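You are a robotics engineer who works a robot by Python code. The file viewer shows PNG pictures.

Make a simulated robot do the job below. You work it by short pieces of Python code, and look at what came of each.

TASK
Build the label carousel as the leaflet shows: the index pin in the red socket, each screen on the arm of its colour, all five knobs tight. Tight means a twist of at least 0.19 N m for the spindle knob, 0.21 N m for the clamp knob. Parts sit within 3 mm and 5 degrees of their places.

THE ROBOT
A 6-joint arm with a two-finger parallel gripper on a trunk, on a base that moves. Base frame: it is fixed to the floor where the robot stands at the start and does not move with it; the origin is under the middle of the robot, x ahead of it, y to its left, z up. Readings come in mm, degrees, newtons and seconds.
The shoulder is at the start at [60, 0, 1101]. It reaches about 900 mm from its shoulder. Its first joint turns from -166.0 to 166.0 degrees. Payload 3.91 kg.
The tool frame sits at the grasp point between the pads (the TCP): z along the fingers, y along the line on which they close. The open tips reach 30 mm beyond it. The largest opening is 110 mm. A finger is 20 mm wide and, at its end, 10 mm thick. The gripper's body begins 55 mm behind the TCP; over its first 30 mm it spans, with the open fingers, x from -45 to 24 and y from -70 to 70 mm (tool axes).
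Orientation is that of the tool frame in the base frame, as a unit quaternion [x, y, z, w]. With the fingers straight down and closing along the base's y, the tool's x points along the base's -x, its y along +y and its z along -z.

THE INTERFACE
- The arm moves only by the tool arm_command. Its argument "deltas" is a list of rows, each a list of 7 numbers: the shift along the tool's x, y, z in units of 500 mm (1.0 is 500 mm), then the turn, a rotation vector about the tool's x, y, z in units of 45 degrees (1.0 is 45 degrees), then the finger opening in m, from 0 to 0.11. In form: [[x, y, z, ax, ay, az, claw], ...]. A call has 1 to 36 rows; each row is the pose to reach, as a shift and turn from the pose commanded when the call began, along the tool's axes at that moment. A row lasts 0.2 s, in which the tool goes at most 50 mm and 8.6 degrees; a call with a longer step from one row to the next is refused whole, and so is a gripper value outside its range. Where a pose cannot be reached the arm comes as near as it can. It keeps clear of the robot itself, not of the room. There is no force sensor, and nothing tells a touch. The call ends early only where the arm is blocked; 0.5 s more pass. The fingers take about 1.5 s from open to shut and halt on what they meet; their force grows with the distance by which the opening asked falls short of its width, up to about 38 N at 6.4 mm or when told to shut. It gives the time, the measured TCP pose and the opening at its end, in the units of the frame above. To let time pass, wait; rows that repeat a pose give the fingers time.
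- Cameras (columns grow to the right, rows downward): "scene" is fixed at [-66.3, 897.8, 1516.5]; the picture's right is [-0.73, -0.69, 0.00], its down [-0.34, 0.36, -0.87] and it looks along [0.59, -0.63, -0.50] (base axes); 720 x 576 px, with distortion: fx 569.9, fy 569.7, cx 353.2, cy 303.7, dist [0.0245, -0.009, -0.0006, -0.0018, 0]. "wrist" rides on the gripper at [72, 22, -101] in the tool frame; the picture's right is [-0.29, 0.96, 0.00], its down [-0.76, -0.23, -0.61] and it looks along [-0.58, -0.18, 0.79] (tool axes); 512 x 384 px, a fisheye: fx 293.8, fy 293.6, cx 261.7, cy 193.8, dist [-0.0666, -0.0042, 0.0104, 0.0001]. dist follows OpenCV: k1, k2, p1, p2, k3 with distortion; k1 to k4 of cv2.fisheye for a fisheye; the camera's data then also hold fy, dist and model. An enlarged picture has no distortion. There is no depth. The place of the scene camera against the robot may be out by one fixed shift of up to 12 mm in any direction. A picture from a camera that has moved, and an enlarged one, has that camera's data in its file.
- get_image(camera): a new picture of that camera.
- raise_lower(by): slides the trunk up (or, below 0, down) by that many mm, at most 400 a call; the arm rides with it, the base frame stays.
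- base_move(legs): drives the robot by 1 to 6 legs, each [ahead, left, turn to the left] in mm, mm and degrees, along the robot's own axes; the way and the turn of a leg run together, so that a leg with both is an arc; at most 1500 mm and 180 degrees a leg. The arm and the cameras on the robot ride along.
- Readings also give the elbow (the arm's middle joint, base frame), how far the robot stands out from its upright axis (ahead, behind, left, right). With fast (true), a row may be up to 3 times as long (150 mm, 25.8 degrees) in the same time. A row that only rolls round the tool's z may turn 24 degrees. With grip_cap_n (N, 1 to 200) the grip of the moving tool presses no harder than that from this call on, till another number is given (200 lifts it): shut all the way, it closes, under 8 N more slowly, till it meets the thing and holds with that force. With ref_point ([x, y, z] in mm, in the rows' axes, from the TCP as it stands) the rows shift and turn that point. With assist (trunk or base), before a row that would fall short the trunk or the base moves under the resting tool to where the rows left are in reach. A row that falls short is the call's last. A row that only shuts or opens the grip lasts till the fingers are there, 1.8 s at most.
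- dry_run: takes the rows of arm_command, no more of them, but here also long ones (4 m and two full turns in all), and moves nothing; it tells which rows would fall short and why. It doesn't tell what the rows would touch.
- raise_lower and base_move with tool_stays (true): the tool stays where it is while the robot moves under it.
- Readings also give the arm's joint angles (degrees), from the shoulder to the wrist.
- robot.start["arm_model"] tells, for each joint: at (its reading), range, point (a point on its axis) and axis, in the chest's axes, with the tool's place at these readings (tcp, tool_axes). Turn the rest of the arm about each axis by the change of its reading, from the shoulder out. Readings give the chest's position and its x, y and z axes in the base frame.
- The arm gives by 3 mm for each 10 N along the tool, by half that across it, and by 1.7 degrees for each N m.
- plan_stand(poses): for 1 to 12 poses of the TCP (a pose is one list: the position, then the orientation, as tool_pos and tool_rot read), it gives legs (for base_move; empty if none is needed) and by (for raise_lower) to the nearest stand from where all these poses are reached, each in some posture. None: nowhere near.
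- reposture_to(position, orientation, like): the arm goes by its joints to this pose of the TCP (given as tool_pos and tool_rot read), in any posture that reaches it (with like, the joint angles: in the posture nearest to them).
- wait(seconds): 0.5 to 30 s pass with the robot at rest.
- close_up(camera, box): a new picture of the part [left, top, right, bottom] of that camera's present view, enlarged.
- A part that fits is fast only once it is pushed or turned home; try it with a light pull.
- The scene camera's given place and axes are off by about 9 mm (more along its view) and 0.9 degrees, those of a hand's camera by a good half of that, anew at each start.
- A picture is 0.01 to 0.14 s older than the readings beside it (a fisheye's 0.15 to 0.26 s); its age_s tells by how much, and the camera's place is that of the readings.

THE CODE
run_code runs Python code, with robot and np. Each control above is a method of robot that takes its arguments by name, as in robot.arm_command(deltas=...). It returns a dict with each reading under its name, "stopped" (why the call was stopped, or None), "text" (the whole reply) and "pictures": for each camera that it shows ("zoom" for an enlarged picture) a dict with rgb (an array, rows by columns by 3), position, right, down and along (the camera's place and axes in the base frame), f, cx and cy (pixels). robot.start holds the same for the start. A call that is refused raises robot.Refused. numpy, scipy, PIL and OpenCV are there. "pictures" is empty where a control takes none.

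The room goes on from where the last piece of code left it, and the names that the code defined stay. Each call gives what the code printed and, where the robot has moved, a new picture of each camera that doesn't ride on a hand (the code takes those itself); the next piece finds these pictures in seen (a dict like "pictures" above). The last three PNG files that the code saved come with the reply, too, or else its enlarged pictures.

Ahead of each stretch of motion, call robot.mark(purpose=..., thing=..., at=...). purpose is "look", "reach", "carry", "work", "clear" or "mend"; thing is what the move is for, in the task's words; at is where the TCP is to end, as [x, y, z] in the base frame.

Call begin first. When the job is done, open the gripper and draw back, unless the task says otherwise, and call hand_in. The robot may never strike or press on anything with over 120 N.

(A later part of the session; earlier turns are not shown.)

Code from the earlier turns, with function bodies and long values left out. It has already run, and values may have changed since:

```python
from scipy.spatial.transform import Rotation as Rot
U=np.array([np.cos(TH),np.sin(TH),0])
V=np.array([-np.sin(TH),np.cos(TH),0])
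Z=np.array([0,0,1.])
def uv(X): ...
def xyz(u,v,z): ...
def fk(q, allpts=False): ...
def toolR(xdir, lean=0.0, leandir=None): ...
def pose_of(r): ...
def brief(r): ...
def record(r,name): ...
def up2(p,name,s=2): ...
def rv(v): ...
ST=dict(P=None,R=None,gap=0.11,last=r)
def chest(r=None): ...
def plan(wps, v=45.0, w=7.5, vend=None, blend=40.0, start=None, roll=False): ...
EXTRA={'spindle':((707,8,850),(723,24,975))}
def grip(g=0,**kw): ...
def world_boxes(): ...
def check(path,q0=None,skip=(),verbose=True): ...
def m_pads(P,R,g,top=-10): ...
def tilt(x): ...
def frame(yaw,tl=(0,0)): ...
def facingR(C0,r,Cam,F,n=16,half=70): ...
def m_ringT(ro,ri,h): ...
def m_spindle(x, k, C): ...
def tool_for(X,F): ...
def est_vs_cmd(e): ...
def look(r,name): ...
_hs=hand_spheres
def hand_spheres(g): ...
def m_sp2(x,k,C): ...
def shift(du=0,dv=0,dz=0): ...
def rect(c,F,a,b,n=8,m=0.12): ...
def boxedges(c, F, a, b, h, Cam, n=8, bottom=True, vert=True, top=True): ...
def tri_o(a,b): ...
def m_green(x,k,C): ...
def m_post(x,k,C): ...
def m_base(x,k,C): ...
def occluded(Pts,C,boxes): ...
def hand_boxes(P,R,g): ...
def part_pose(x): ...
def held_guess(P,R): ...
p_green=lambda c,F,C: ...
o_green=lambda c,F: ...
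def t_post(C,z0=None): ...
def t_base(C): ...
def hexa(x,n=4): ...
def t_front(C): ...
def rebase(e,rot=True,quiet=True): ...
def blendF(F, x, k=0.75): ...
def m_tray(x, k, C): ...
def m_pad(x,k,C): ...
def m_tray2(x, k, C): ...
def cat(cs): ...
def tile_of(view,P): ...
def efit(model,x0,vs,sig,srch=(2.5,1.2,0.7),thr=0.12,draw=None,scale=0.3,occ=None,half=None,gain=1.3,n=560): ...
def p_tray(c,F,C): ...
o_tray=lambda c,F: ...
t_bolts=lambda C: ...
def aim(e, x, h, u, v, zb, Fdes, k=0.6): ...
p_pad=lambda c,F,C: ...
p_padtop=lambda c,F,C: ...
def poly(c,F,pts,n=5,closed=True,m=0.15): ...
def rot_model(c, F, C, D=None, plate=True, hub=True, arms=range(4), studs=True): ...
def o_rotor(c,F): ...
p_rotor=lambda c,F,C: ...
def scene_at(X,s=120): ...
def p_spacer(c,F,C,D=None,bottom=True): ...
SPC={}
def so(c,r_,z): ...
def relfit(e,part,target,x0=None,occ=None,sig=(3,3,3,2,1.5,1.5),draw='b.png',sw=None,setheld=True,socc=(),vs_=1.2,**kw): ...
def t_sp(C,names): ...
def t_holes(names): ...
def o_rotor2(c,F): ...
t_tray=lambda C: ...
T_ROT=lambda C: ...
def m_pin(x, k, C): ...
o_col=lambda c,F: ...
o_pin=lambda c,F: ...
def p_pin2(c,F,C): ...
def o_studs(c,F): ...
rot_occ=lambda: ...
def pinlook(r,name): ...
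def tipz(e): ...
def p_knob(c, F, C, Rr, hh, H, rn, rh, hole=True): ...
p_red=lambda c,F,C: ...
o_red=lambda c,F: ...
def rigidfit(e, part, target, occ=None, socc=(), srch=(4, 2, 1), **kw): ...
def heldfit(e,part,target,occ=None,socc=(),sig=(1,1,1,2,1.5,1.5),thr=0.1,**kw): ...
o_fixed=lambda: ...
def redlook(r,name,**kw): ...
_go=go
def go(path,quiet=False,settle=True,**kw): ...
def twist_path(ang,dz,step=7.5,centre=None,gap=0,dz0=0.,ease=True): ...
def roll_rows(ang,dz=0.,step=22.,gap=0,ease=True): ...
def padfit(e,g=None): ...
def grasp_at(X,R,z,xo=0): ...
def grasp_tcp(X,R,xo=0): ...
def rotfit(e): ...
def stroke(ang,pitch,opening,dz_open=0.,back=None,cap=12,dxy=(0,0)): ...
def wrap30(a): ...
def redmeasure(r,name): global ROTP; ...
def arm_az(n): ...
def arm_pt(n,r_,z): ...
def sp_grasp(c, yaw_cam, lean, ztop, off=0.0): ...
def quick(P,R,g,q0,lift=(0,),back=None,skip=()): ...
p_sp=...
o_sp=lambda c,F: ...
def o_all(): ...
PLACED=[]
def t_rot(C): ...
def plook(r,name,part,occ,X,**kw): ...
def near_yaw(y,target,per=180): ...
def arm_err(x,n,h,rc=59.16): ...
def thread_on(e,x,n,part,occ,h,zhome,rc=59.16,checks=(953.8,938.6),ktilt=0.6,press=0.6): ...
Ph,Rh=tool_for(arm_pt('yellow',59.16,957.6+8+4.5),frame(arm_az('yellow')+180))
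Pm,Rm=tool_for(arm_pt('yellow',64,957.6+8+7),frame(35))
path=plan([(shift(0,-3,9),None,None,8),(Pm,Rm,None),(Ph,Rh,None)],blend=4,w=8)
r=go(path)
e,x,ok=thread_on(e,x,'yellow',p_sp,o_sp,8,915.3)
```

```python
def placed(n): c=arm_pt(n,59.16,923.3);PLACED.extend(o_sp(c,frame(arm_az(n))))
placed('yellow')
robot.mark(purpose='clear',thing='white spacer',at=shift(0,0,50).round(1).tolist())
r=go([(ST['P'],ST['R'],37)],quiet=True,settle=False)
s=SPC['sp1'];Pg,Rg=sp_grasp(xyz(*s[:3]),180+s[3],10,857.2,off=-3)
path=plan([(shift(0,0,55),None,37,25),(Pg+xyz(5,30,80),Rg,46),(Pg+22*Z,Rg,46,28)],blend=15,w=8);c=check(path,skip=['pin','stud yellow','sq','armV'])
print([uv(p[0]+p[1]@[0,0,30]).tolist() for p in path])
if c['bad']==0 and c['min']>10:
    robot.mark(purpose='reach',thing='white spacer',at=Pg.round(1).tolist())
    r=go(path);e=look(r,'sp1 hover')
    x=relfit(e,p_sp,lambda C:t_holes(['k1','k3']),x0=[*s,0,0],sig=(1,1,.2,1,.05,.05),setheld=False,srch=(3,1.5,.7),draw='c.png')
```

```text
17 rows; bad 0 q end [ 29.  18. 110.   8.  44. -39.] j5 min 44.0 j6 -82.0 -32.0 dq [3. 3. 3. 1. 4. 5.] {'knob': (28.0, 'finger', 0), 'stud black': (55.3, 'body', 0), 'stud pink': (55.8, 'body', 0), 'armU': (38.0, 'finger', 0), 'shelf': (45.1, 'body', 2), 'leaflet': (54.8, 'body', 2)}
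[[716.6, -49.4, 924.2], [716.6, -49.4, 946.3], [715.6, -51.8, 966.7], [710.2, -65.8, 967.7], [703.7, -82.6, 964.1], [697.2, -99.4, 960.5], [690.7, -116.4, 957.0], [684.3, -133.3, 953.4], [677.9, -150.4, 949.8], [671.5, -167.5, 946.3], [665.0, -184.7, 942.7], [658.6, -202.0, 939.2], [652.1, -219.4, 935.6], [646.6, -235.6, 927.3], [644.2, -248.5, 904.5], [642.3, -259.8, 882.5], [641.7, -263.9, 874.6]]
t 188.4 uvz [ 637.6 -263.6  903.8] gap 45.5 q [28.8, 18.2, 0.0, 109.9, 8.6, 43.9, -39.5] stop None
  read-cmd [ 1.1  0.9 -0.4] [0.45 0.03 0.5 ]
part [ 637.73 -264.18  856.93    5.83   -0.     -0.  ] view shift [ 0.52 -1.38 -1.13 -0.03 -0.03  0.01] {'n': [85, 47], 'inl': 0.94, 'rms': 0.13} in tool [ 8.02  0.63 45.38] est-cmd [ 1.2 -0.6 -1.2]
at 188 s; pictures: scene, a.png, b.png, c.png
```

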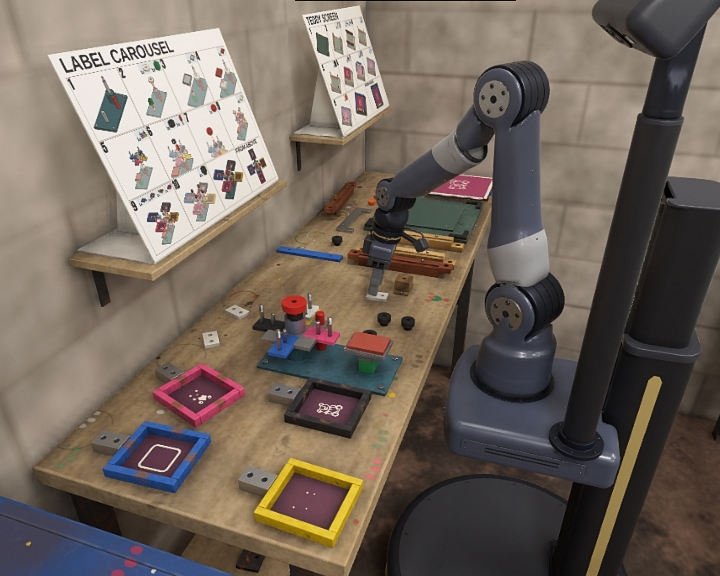

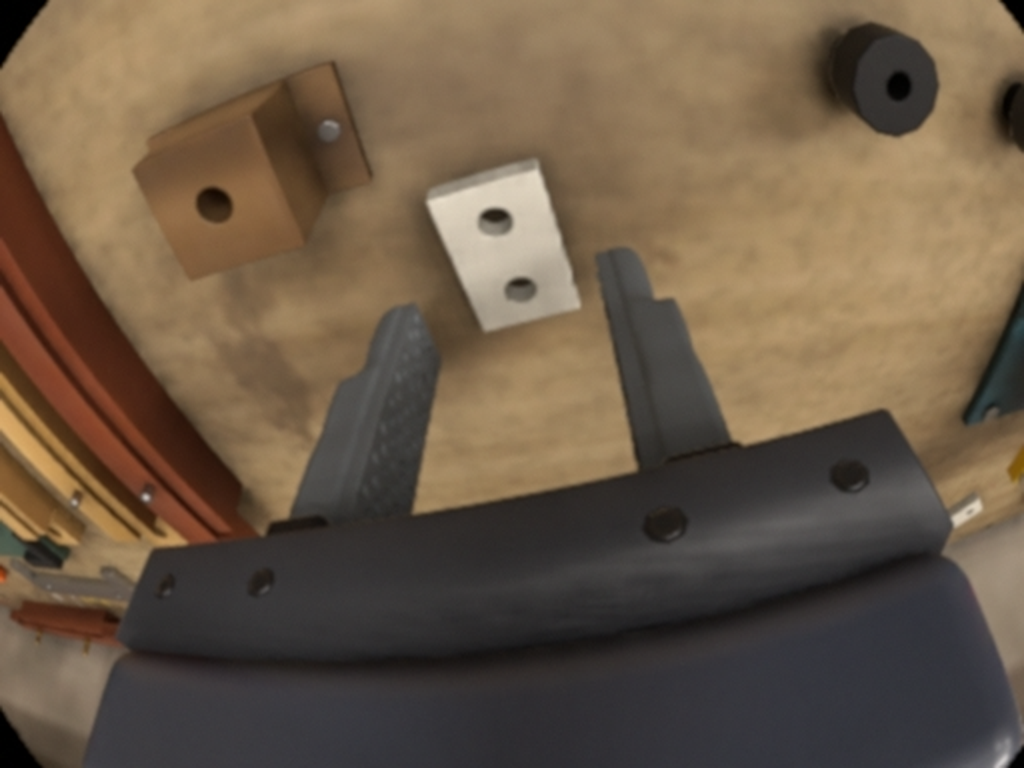

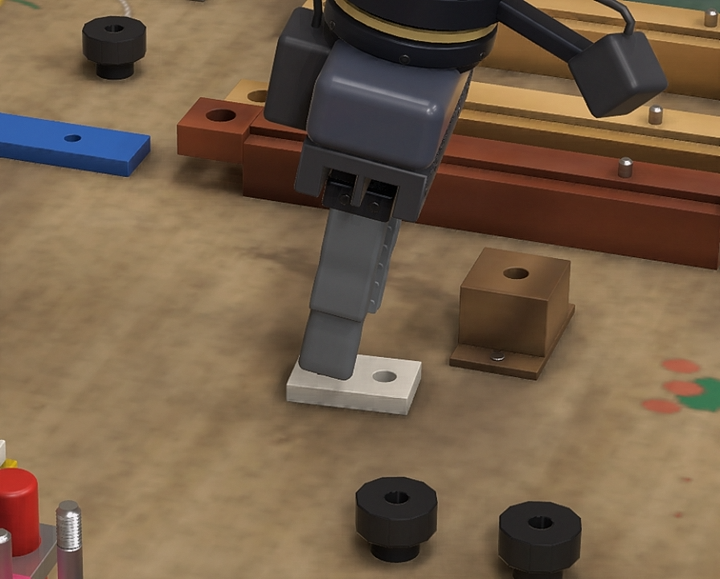

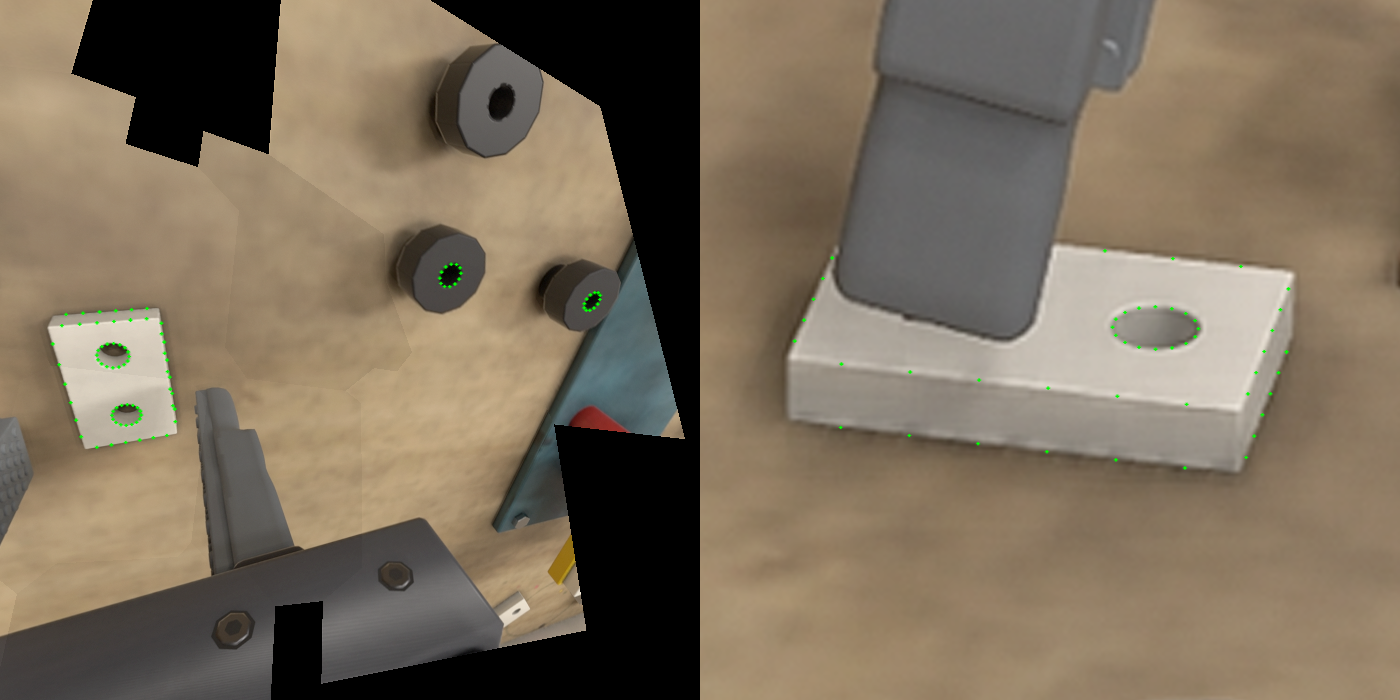

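```python
import inspect,time
s=x[:4];rebase(e);Pg,Rg=sp_grasp(xyz(*s[:3]),180+s[3],10,s[2]+0.3,off=-3)
print(uv(Pg),uv(ST['P']))
robot.mark(purpose='reach',thing='white spacer',at=Pg.tolist())
r=go(plan([(Pg,Rg,40,11)])+[(Pg,Rg,0)],settle=False)
e=record(r,'sp1 grip');x=relfit(e,p_sp,lambda C:t_holes(['k1','k3']),x0=[*s,0,0],sig=(2,2,.2,2,.3,.3));up2(e['w'],'a.png')
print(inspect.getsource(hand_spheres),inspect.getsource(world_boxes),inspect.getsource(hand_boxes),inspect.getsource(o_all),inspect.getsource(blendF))
print({k:(np.round(v[0]),np.round(v[1])) for k,v in EXTRA.items()})
```

```text
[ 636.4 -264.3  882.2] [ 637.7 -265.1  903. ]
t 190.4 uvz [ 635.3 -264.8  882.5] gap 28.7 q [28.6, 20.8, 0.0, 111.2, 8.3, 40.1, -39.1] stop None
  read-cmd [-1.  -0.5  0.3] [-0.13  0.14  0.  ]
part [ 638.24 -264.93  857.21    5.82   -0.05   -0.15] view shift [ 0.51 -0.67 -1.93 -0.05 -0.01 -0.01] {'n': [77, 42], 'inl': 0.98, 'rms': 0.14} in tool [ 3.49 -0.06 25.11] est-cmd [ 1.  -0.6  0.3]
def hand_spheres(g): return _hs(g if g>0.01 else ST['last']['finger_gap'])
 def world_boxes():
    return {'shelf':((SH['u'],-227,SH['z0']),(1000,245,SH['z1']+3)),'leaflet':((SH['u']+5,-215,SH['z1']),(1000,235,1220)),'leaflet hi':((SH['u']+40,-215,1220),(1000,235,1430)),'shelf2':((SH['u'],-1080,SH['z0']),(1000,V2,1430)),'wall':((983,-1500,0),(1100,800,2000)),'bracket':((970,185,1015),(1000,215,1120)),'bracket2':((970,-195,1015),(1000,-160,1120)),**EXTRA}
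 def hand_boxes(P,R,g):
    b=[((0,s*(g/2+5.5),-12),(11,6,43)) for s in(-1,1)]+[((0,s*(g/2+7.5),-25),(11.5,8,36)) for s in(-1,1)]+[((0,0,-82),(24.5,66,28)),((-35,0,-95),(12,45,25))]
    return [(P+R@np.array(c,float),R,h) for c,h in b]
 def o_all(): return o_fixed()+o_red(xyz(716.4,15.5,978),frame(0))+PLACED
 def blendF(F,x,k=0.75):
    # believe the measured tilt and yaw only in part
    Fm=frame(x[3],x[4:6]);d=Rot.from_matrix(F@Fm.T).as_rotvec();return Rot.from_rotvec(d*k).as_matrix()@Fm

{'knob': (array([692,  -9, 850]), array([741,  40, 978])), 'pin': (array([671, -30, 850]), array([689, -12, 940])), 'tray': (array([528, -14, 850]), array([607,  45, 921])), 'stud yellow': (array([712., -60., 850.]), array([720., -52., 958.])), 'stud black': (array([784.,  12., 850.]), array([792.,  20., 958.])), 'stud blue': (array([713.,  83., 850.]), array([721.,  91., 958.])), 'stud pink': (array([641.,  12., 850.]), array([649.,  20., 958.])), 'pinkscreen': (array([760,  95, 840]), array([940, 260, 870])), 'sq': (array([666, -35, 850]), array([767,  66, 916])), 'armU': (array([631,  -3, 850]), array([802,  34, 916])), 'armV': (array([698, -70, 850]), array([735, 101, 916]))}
at 190 s; pictures: scene, b.png, a.png
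```

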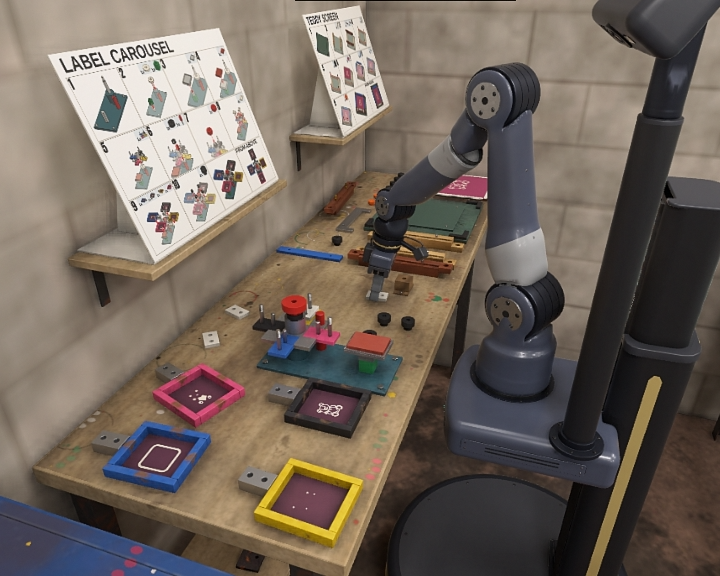

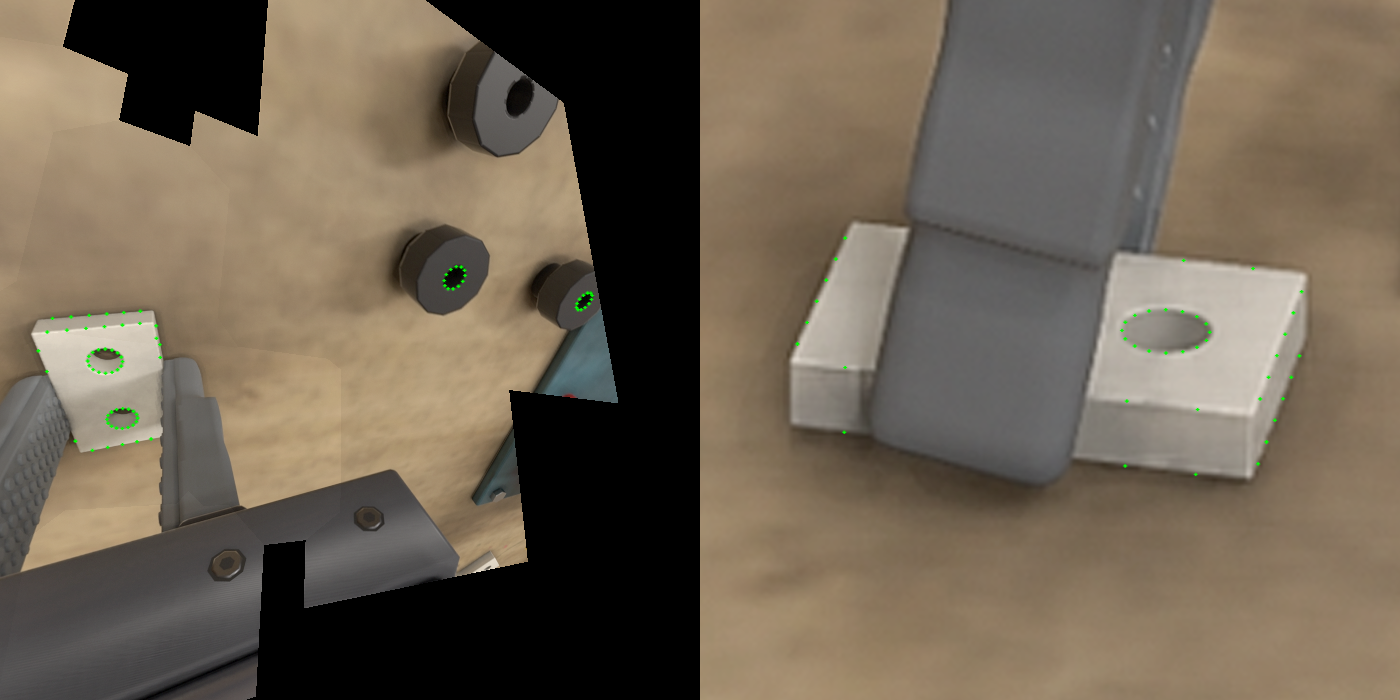

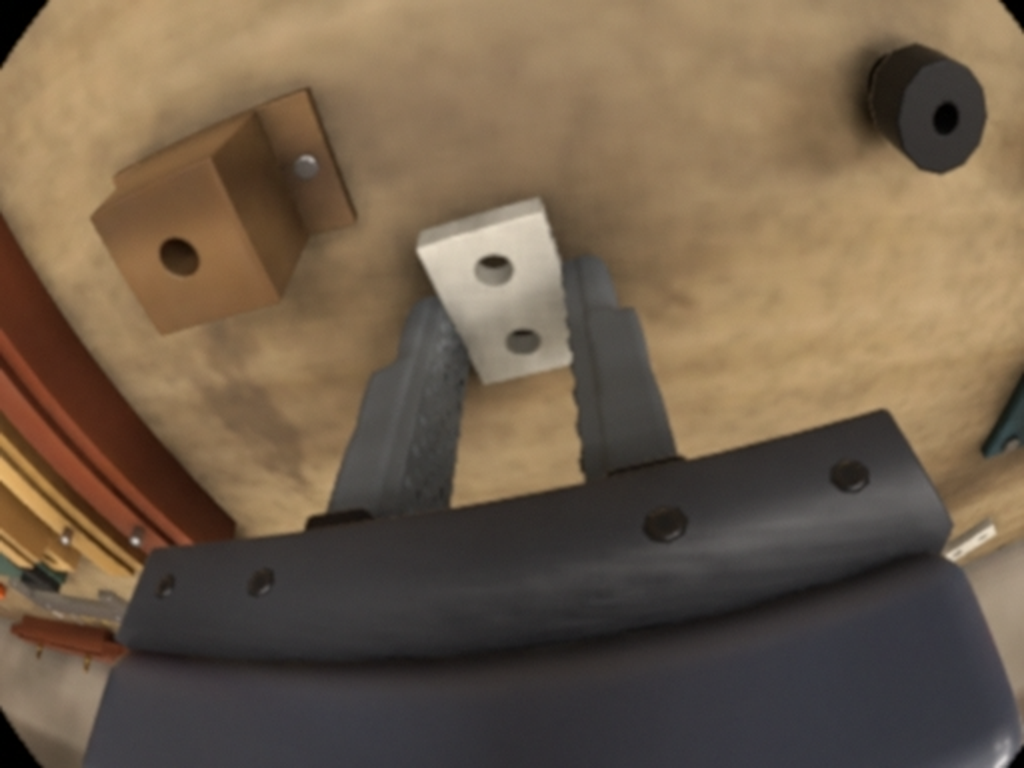

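```python
n='black';rebase(e)
print('az',arm_az(n),'held yaw',x[3])
Ph,Rh=tool_for(arm_pt(n,59.16,957.6+8+4.5),frame(near_yaw(x[3],arm_az(n))))
print(uv(Ph),np.degrees(Rot.from_matrix(Rh@ST['R'].T).magnitude()))
P0=ST['P']
path=plan([(P0+xyz(4,4,45),None,None,30),(xyz(765,-100,Ph[2]+12),Rh,None,45),(Ph+8*Z,Rh,None,35),(Ph,Rh,None,8)],blend=30)
c=check(path)
print(np.array([uv(p[0]) for p in path]).round())
if c['bad']==0 and c['min']>4:
    robot.mark(purpose='carry',thing='white spacer',at=(Ph-47*Z).tolist())
    r=go(path);e,x=plook(r,'over black',p_sp,o_sp,arm_pt(n,50,950));arm_err(x,n,8);up2(e['w'],'a.png')
```

```text
az -0.03016802990005374 held yaw 5.816397234825726
[774.9  15.6 995.4] 5.848815173556264
12 rows; bad 0 q end [-16.  27.  79.  -3.  65.  18.] j5 min 40.0 j6 -39.0 18.0 dq [7. 3. 6. 2. 5. 9.] {'stud yellow': (44.2, 'finger', 6), 'shelf': (28.0, 'body', 10), 'leaflet': (36.9, 'body', 9), 'knob': (23.9, 'finger', 11), 'stud black': (14.9, 'finger', 11), 'sq': (48.9, 'finger', 11), 'armU': (48.4, 'finger', 11)}
[[ 638. -264.  892.]
 [ 642. -260.  919.]
 [ 660. -237.  939.]
 [ 685. -204.  956.]
 [ 710. -171.  972.]
 [ 736. -138.  988.]
 [ 759. -105. 1003.]
 [ 768.  -71. 1006.]
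 [ 770.  -36. 1005.]
 [ 774.   -1. 1004.]
 [ 775.   16.  999.]
 [ 775.   16.  995.]]
t 193.8 uvz [772.3  16.  995.6] gap 28.7 q [-15.7, 26.3, 0.0, 79.8, -3.3, 64.4, 18.1] stop None
  read-cmd [-2.6  0.4  0.2] [ 0.   -0.22  0.06]
rigid [775.73  17.2  970.78  -0.1   -0.08  -0.37] [ 1.79  1.73 -1.02  0.08 -0.05 -0.15] {'n': [128, 10], 'inl': 0.65, 'rms': 0.16}
part [774.99  17.47 971.42  -0.25  -0.35  -0.05] view shift [ 0.06  0.05 -0.32 -0.03  0.   -0.03] {'n': [198, 32], 'inl': 0.84, 'rms': 0.17} in tool [ 4.1   0.18 24.01] est-cmd [-0.1  1.7  0.3]
   black: radial -0.70 side 1.88 yaw -0.22 tilt [-0.35 -0.05] bottom z 963.43
at 194 s; pictures: scene, b.png, a.png
```

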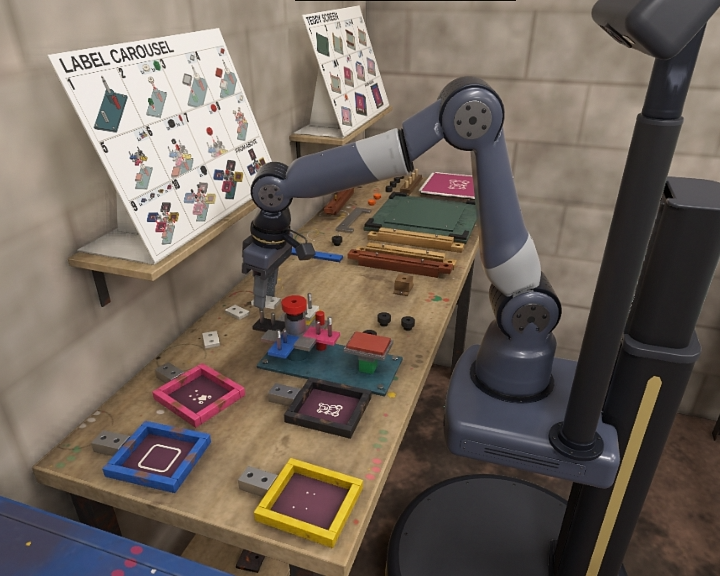

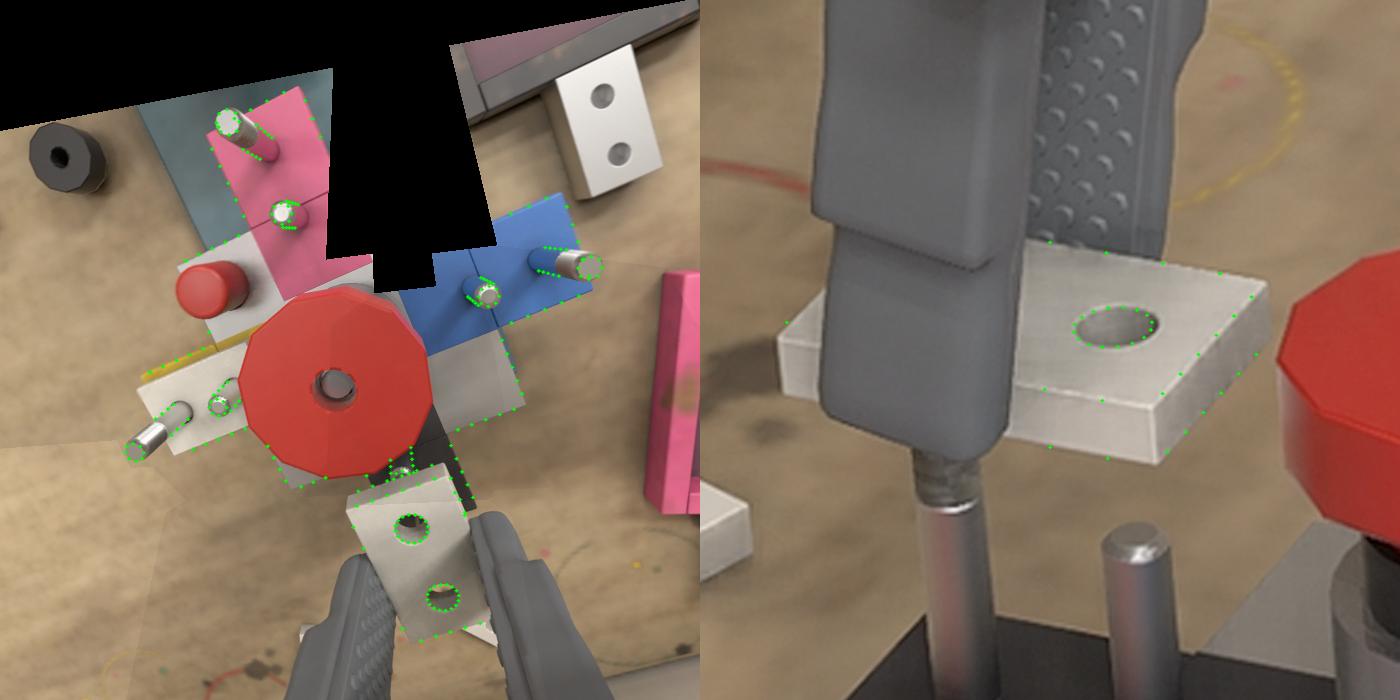

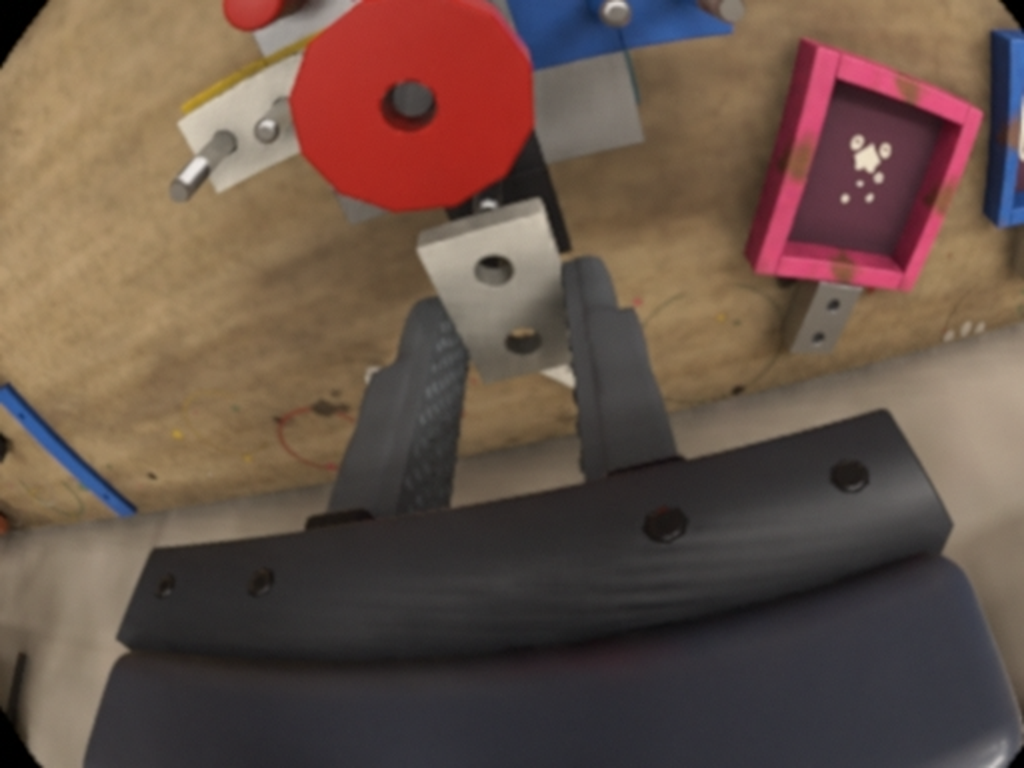

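```python
e,x,ok=thread_on(e,x,n,p_sp,o_sp,8,915.3);print(ok);brief(ST['last'])
```

```text
rigid [774.46  14.9  961.75  -0.16  -0.06   0.34] [ 0.99  2.23 -0.46 -0.08  0.02 -0.11] {'n': [126, 37], 'inl': 0.78, 'rms': 0.16}
part [774.72  14.86 961.58  -0.15   0.14   0.12] view shift [-0.02 -0.01  0.14 -0.01 -0.02 -0.02] {'n': [189, 36], 'inl': 0.88, 'rms': 0.15} in tool [ 3.88  0.16 24.37] est-cmd [-1.1 -0.7  0.1]
   black: radial -1.00 side -0.66 yaw -0.12 tilt [0.14 0.12] bottom z 953.58
rigid [776.06  15.05 946.77  -0.12   0.2    0.1 ] [ 2.16  0.09 -0.95  0.03 -0.03 -0.12] {'n': [120, 32], 'inl': 0.81, 'rms': 0.14}
part [776.04  15.01 946.79  -0.31   0.04   0.11] view shift [ 0.01  0.02  0.01 -0.   -0.01 -0.01] {'n': [171, 37], 'inl': 0.87, 'rms': 0.14} in tool [ 3.92  0.11 24.35] est-cmd [-0.4 -0.9  0.3]
   black: radial 0.32 side -0.52 yaw -0.28 tilt [0.04 0.11] bottom z 938.79
rigid [774.79  16.03 923.55  -0.31  -0.09   0.02] [ 0.31  1.08 -1.27 -0.01 -0.05 -0.12] {'n': [113, 15], 'inl': 0.77, 'rms': 0.14}
part [774.96  15.87 923.31  -0.54  -0.35   0.12] view shift [-0.02 -0.01 -0.02 -0.01 -0.02 -0.02] {'n': [130, 33], 'inl': 0.82, 'rms': 0.14} in tool [ 3.77 -0.04 24.59] est-cmd [-1.5 -0.2  1.1]
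   black: radial -0.76 side 0.28 yaw -0.51 tilt [-0.35  0.12] bottom z 915.31
True
t 198.3 uvz [772.1  15.4 947.8] gap 28.7 q [-15.4, 29.6, 0.0, 83.9, -3.0, 57.2, 18.1] stop None
at 198 s; pictures: scene, b.png
```

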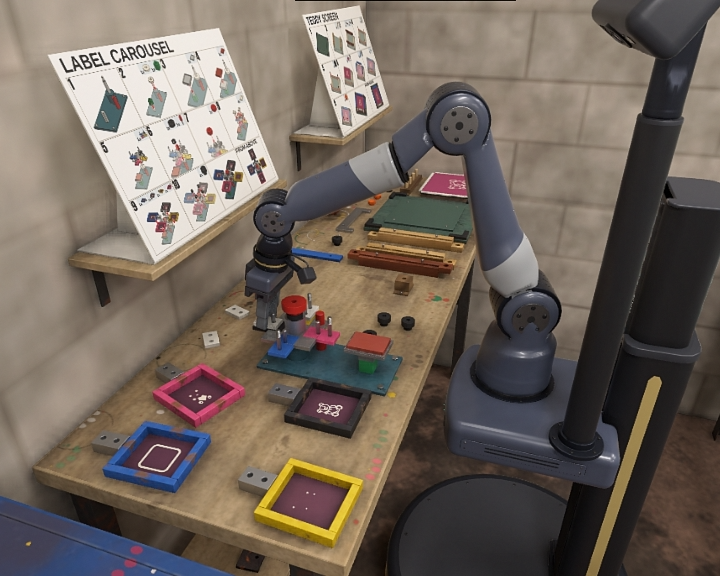

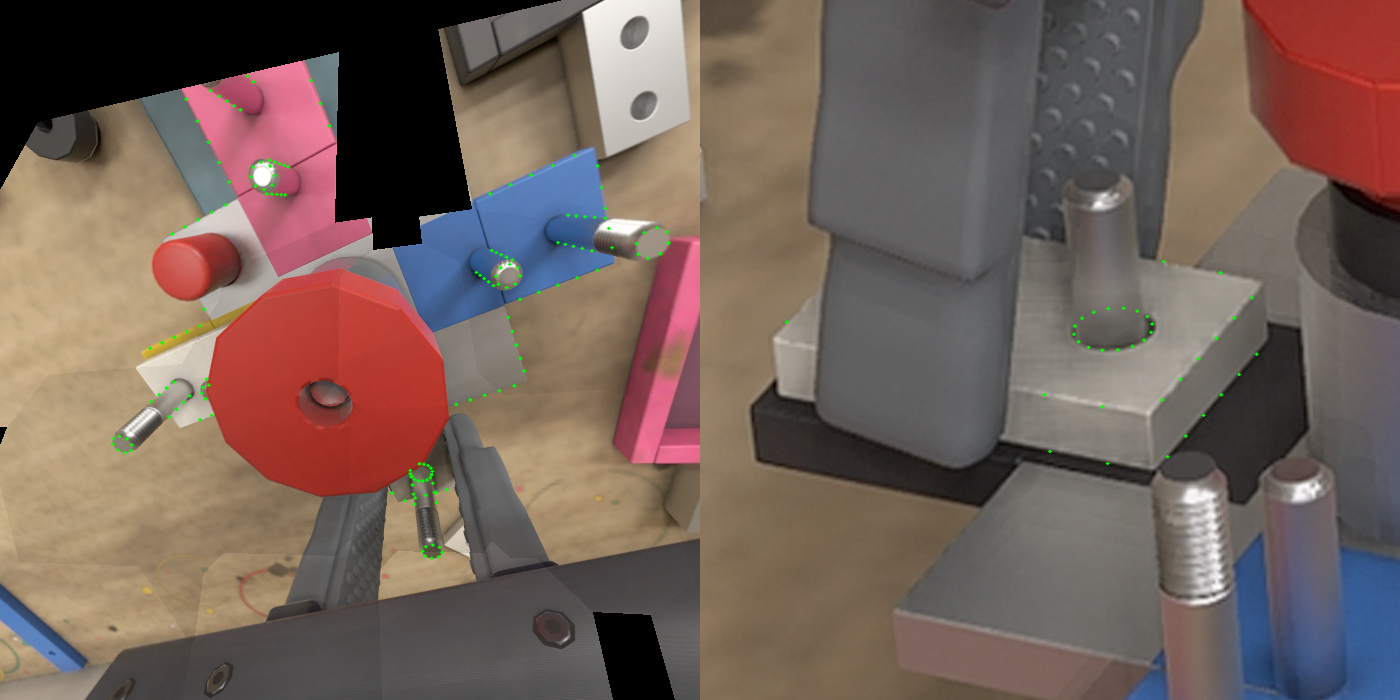

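```python
placed('black');rebase(e,rot=False)
s=SPC['sp3'];Pg,Rg=sp_grasp(xyz(*s[:3]),s[3],-33,857,off=-4);xh=frame(s[3])[:,0]
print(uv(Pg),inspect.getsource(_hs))
Pp=Pg+22*Z-22*xh
P0=ST['P'];R0=ST['R']
st=(P0,R0,37)
for B,C_ in [((745,-95,1000),(820,-85,935)),((735,-110,1000),(810,-90,935)),((725,-120,990),(800,-95,940))]:
    path=plan([(P0+52*Z-3*U,None,None,22),(xyz(*B),toolR(255,-4),None,45),(xyz(*C_),toolR(332,-31),46,45),(Pp,Rg,46,25)],blend=30,start=st)
    c=check(path[2:])
```

```text
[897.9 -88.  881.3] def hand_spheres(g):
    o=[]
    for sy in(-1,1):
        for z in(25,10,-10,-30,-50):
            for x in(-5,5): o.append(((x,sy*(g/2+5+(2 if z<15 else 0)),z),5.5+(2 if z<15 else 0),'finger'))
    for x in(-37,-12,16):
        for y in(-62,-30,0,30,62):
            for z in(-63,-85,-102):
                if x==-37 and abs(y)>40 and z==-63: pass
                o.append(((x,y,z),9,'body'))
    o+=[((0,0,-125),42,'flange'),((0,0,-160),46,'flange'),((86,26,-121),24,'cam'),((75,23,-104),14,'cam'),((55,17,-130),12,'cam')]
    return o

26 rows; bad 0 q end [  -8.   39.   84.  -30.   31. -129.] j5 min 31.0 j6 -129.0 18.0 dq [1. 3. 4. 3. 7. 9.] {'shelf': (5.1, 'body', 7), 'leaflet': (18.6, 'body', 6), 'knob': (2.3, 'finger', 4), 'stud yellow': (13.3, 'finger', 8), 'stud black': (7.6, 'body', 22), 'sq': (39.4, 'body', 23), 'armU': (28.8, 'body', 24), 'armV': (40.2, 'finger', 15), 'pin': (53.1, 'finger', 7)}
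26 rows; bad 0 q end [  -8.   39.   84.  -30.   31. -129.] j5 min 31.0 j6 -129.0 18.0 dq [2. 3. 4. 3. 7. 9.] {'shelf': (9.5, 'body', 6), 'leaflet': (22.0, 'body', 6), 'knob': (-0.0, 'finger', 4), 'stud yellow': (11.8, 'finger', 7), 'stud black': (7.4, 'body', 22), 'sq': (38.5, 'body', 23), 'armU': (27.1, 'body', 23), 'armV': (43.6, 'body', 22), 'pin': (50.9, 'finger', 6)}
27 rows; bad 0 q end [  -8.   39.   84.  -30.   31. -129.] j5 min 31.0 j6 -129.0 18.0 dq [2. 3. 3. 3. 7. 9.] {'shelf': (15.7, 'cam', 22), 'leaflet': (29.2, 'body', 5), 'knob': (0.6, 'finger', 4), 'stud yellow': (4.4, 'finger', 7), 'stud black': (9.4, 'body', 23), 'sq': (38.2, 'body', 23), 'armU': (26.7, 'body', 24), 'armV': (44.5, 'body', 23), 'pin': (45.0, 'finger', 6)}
at 198 s; pictures: none, as the robot has not moved
```

```python
from scipy.optimize import minimize
WZ=None
cP,cR=chest();q=np.array(ST['last']['joint angles'],float);wr=cP+cR@fk(q,True)[2][4];Pn,Rn=pose_of(ST['last']);WZ=Rn.T@(wr-Pn);print('wrist centre in tool',WZ.round(1))
UV3=np.array([U,V,Z])
def clear_vec(path,held=(),skip=(),gap=None):
    B=world_boxes();ks=[k for k in B if k not in skip];lo=np.array([B[k][0] for k in ks],float);hi=np.array([B[k][1] for k in ks],float);out=[]
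    for P,R,g in path:
        hs=hand_spheres(gap or g)+[((0,0,WZ[2]),48,'wrist')]+list(held)
        p=(P+np.array([h[0] for h in hs],float)@R.T)@UV3.T;rad=np.array([h[1] for h in hs])
        d=np.linalg.norm(np.maximum(np.maximum(lo[:,None]-p,p-hi[:,None]),0),axis=2)+np.minimum(np.maximum(lo[:,None]-p,p-hi[:,None]).max(2),0)-rad
        out.append(d.min(1))
    return np.array(out),ks
def opt_path(head,vias,tail,start=None,held=(),skip=(),margin=20,blend=30,gap=None,v=45,it=500,w=7.5,cut=(0,0)):
    vias=np.array(vias,float);g=vias[:,5];x0=vias[:,:5].ravel();sc=np.tile([20,20,20,15,6],len(vias))
    def mk(y):
        a=(x0+y*sc).reshape(-1,5);return head+[(xyz(*b[:3]),toolR(b[3],b[4]),gg if gg>=0 else None,v) for b,gg in zip(a,g)]+tail
    def cost(y):
        wp=mk(y);p=plan(wp,blend=blend,start=start,w=w);d,_=clear_vec(p[cut[0]:len(p)-cut[1]],held,skip,gap)
        Ps=[(start or (ST['P'],))[0]]+[a[0] for a in wp];Rs=[(start or (0,ST['R']))[1]]
        for a in wp: Rs.append(Rs[-1] if a[1] is None else a[1])
        L=sum(np.linalg.norm(Ps[i+1]-Ps[i])+2*np.degrees(Rot.from_matrix(Rs[i+1]@Rs[i].T).magnitude()) for i in range(len(wp)))
        return (np.maximum(0,margin-d.min(0))**2).sum()*2+(np.maximum(0,margin-d)**2).sum()*.2+L
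    t=time.time();res=minimize(cost,np.zeros(len(x0)),method='Powell',options=dict(maxfev=it,xtol=.05,ftol=1e-3))
    print('vias',(x0+res.x*sc).reshape(-1,5).round().tolist(),'cost',round(res.fun),'%.0fs'%(time.time()-t));return plan(mk(res.x),blend=blend,start=start,w=w)
path=opt_path([(P0+52*Z,None,None,22)],[(750,-100,1000,235,5,37),(800,-110,945,330,-25,46)],[(Pp,Rg,46,25)],start=st,cut=(3,0))
c=check(path[3:]);print(np.array([uv(p[0]) for p in path]).round())
```

```text
wrist centre in tool [  -0.    -1.1 -205.1]
vias [[766.0, -187.0, 991.0, 211.0, 21.0], [780.0, -142.0, 929.0, 314.0, -29.0]] cost 852 3s
25 rows; bad 0 q end [  -8.   39.   84.  -30.   31. -129.] j5 min 31.0 j6 -129.0 18.0 dq [ 8.  6.  4.  6.  4. 17.] {'shelf': (19.0, 'body', 6), 'leaflet': (32.4, 'body', 6), 'knob': (20.6, 'finger', 0), 'stud yellow': (30.2, 'body', 19), 'stud black': (15.0, 'finger', 0), 'sq': (36.5, 'body', 21), 'armU': (26.4, 'body', 22), 'armV': (40.7, 'body', 20)}
[[ 774.   16.  956.]
 [ 774.   16.  976.]
 [ 774.   11.  995.]
 [ 773.  -24.  998.]
 [ 771.  -69.  996.]
 [ 769. -114.  994.]
 [ 767. -159.  992.]
 [ 766. -184.  989.]
 [ 767. -182.  985.]
 [ 768. -180.  981.]
 [ 769. -176.  977.]
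 [ 770. -174.  972.]
 [ 771. -171.  968.]
 [ 772. -168.  964.]
 [ 773. -165.  960.]
 [ 774. -162.  956.]
 [ 775. -159.  952.]
 [ 776. -156.  948.]
 [ 776. -153.  943.]
 [ 777. -150.  939.]
 [ 778. -147.  935.]
 [ 781. -143.  931.]
 [ 792. -135.  926.]
 [ 810. -123.  921.]
 [ 831. -110.  915.]
 [ 851.  -97.  910.]
 [ 870.  -85.  905.]
 [ 877.  -81.  903.]]
at 198 s; pictures: none, as the robot has not moved
```

```python
def opt_path(head,vias,tail,start=None,held=(),skip=(),margin=18,blend=30,gap=None,v=45,it=900,w=7.5,cut=(0,0),reg=3):
    vias=np.array(vias,float);g=vias[:,5];x0=vias[:,:5].ravel();sc=np.tile([20,20,20,15,6],len(vias))
    def mk(y):
        a=(x0+y*sc).reshape(-1,5);return head+[(xyz(*b[:3]),toolR(b[3],b[4]),gg if gg>=0 else None,v) for b,gg in zip(a,g)]+tail
    def cost(y):
        wp=mk(y);p=plan(wp,blend=blend,start=start,w=w);d,_=clear_vec(p[cut[0]:len(p)-cut[1]],held,skip,gap)
        Ps=[(start or (ST['P'],))[0]]+[a[0] for a in wp];Rs=[(start or (0,ST['R']))[1]]
        for a in wp: Rs.append(Rs[-1] if a[1] is None else a[1])
        dl=np.array([np.linalg.norm(Ps[i+1]-Ps[i]) for i in range(len(wp))]);da=np.array([np.degrees(Rot.from_matrix(Rs[i+1]@Rs[i].T).magnitude()) for i in range(len(wp))])
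        k=dl.sum()/max(da.sum(),1)
        L=np.sqrt(dl**2+(min(k,4)*da)**2).sum()+0.5*da.sum()
        return (np.maximum(0,margin-d.min(0))**2).sum()*2+(np.maximum(0,margin-d)**2).sum()*.2+L+reg*(y**2).sum()
    t=time.time();res=minimize(cost,np.zeros(len(x0)),method='Powell',options=dict(maxfev=it,xtol=.05,ftol=1e-3))
    print('vias',(x0+res.x*sc).reshape(-1,5).round().tolist(),'cost',round(res.fun),'%.0fs'%(time.time()-t));return plan(mk(res.x),blend=blend,start=start,w=w)
def pp(path): print(' | '.join('%d %d %d x%d'%(*uv(p[0]),np.degrees(np.arctan2(p[1][:,0]@V,p[1][:,0]@U))%360) for p in path))
path=opt_path([(P0+52*Z,None,None,22)],[(760,-70,995,215,12,37),(765,-120,965,285,-10,42),(810,-110,930,330,-29,46)],[(Pp,Rg,46,25)],start=st,cut=(3,0),it=1500)
c=check(path[3:]);pp(path)
```

```text
vias [[763.0, -89.0, 990.0, 190.0, 16.0], [775.0, -104.0, 960.0, 288.0, -10.0], [810.0, -110.0, 930.0, 321.0, -32.0]] cost 666 11s
25 rows; bad 0 q end [  -8.   39.   84.  -30.   31. -129.] j5 min 31.0 j6 -129.0 18.0 dq [ 6.  6.  5.  6.  5. 12.] {'shelf': (17.9, 'flange', 14), 'leaflet': (23.5, 'flange', 14), 'knob': (18.3, 'finger', 0), 'stud yellow': (26.0, 'body', 19), 'stud black': (13.8, 'finger', 0), 'sq': (38.1, 'body', 21), 'armU': (27.6, 'body', 22), 'armV': (30.7, 'finger', 10)}
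774 15 955 x180 | 774 15 975 x180 | 773 10 994 x180 | 770 -23 996 x183 | 765 -67 992 x188 | 763 -89 989 x194 | 764 -90 986 x201 | 765 -91 984 x209 | 766 -92 982 x216 | 767 -94 980 x223 | 768 -95 977 x231 | 769 -96 975 x238 | 769 -97 973 x245 | 770 -98 970 x252 | 771 -99 968 x259 | 772 -100 966 x267 | 773 -102 964 x274 | 775 -103 961 x281 | 778 -104 958 x288 | 783 -105 953 x294 | 789 -106 947 x300 | 796 -107 942 x306 | 802 -108 936 x313 | 812 -107 930 x319 | 829 -101 922 x326 | 850 -92 914 x332 | 870 -83 906 x338 | 877 -80 903 x340
at 198 s; pictures: none, as the robot has not moved
```

```python
path=plan([(P0+52*Z,None,None,22),(xyz(764,-62,994),toolR(203,13),None,45),(xyz(762,-122,968),toolR(268,-3),42,45),(xyz(808,-112,930),toolR(322,-30),46,45),(Pp,Rg,46,25)],blend=30,start=st)
c=check(path[3:]);pp(path)
if c['bad']==0 and c['min']>11:
    robot.mark(purpose='clear',thing='white spacer',at=(P0+52*Z).tolist())
    _go([(P0,R0,37)]+path[:3],quiet=True)
    robot.mark(purpose='reach',thing='white spacer',at=Pg.tolist())
    r=go(path[3:]);e=record(r,'sp3 hover');e['sp']=scene_at(xyz(*s[:3]))
    x=relfit(e,p_sp,None,x0=[*s,0,0],sig=(2,2,.2,2,.01,.01),setheld=False,vs_=2,srch=(4,2,1,.7));up2(e['w'],'a.png')
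```

```text
25 rows; bad 0 q end [  -8.   39.   84.  -30.   31. -129.] j5 min 31.0 j6 -129.0 18.0 dq [ 4.  5.  2.  4.  6. 12.] {'shelf': (15.2, 'body', 5), 'leaflet': (26.9, 'flange', 12), 'knob': (13.3, 'finger', 1), 'stud yellow': (20.1, 'finger', 6), 'stud black': (11.5, 'finger', 0), 'sq': (39.0, 'body', 21), 'armU': (28.0, 'body', 22), 'armV': (34.0, 'finger', 8)}
774 15 955 x180 | 774 15 974 x180 | 773 10 990 x181 | 771 -4 997 x185 | 768 -27 996 x192 | 765 -49 994 x200 | 764 -64 992 x207 | 763 -72 989 x214 | 763 -78 986 x221 | 763 -85 983 x228 | 763 -91 981 x235 | 762 -98 978 x242 | 762 -104 975 x249 | 762 -111 972 x256 | 762 -116 969 x263 | 765 -119 965 x270 | 769 -120 961 x276 | 775 -119 957 x282 | 780 -117 952 x289 | 786 -116 947 x295 | 791 -115 943 x302 | 797 -114 938 x308 | 803 -112 934 x315 | 814 -108 928 x322 | 831 -101 921 x328 | 851 -92 913 x333 | 870 -83 905 x338 | 877 -80 903 x340
t 205.7 uvz [876.5 -80.3 900.4] gap 44.7 q [-7.5, 38.8, 0.0, 84.5, -30.9, 30.6, -128.2] stop None
  read-cmd [-0.7  0.3 -2.9] [ 0.02 -0.13  0.14]
part [912.97 -93.54 856.94 -19.75   0.    -0.  ] view shift [ 1.89  1.43 -1.45 -0.    0.    0.  ] {'n': [60, 37], 'inl': 0.92, 'rms': 0.15} in tool [ 7.37  0.36 56.57] est-cmd [ 1.1 -0.  -3. ]
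at 206 s; pictures: scene, b.png, a.png
```

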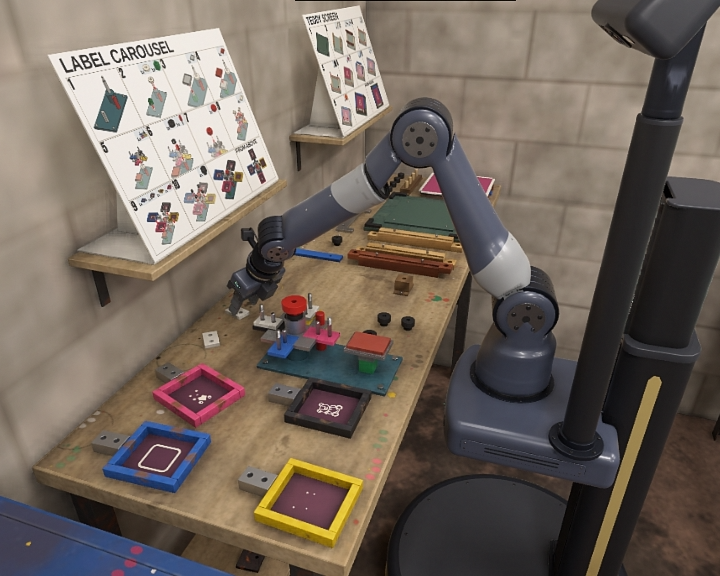

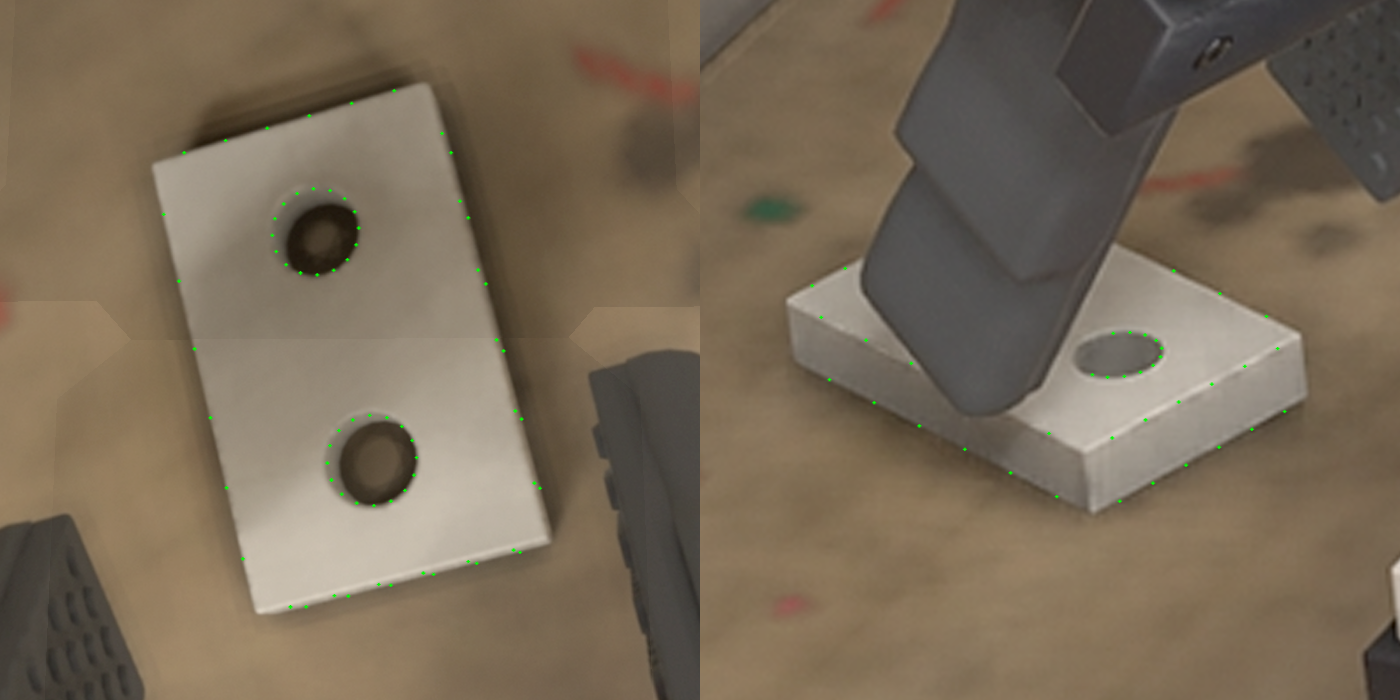

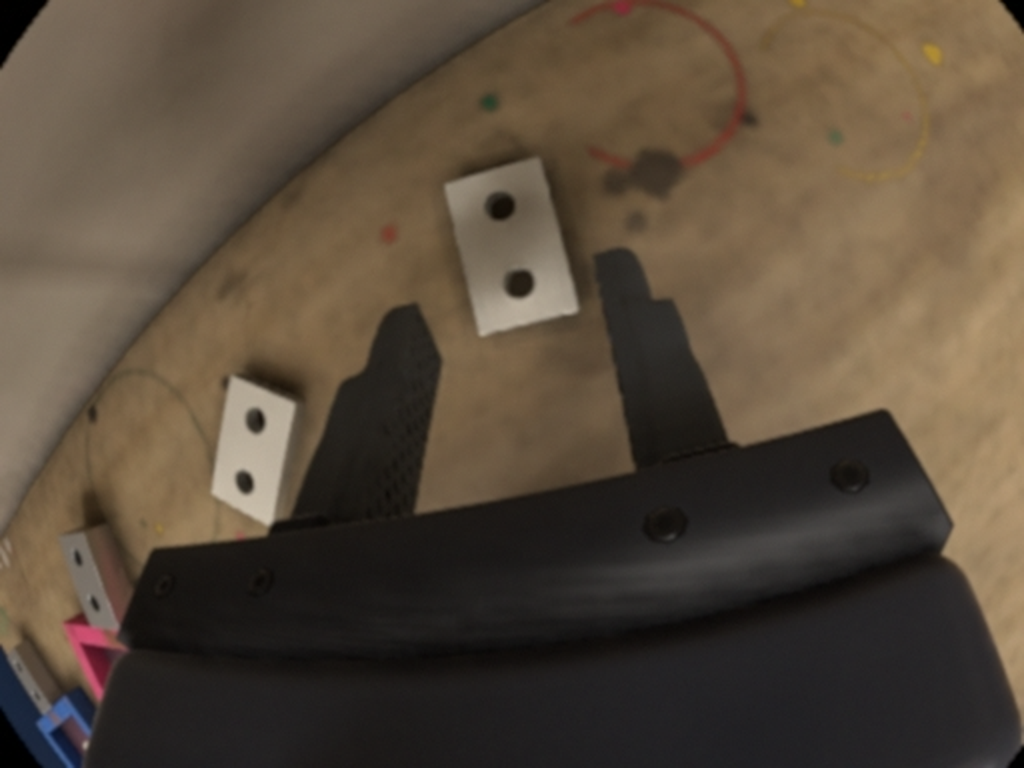

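```python
s=x[:4];rebase(e);Pg,Rg=sp_grasp(xyz(*s[:3]),s[3],-33,s[2]+0.3,off=-3)
path=plan([(Pg+7*Z-3*xh,Rg,42,14),(Pg,Rg,40,6)],blend=4);c=check(path)
robot.mark(purpose='reach',thing='white spacer',at=Pg.tolist())
r=go(path+[(Pg,Rg,0)],settle=False)
e=record(r,'sp3 grip');e['sp']=scene_at(xyz(*s[:3]));x=relfit(e,p_sp,lambda C:t_sp(C,['sp4']),x0=[*s,0,0],sig=(2,2,.2,2,.3,.3));up2(e['w'],'a.png')
```

```text
5 rows; bad 0 q end [  -6.   43.   80.  -30.   30. -130.] j5 min 30.0 j6 -130.0 -128.0 dq [1. 1. 1. 0. 0. 1.] {'shelf': (23.8, 'wrist', 2), 'leaflet': (37.0, 'wrist', 1), 'knob': (44.3, 'flange', 0), 'stud black': (20.6, 'body', 0), 'sq': (47.8, 'body', 0), 'armU': (32.1, 'body', 0), 'bench': (55.9, 'body', 4), 'wall': (53.4, 'finger', 4)}
t 207.5 uvz [896.4 -90.  881.8] gap 28.7 q [-6.1, 43.0, 0.0, 80.7, -29.6, 29.9, -130.3] stop None
  read-cmd [-2.5 -1.5  0.2] [-0.04  0.34 -0.01]
part [912.48 -93.76 857.14 -19.71   0.01   0.02] view shift [-0.14  0.93 -0.34  0.01  0.    0.03] {'n': [60, 34], 'inl': 0.84, 'rms': 0.13} in tool [-1.11  0.07 29.14] est-cmd [-0.3 -0.2  0.7]
at 208 s; pictures: scene, b.png, a.png
```

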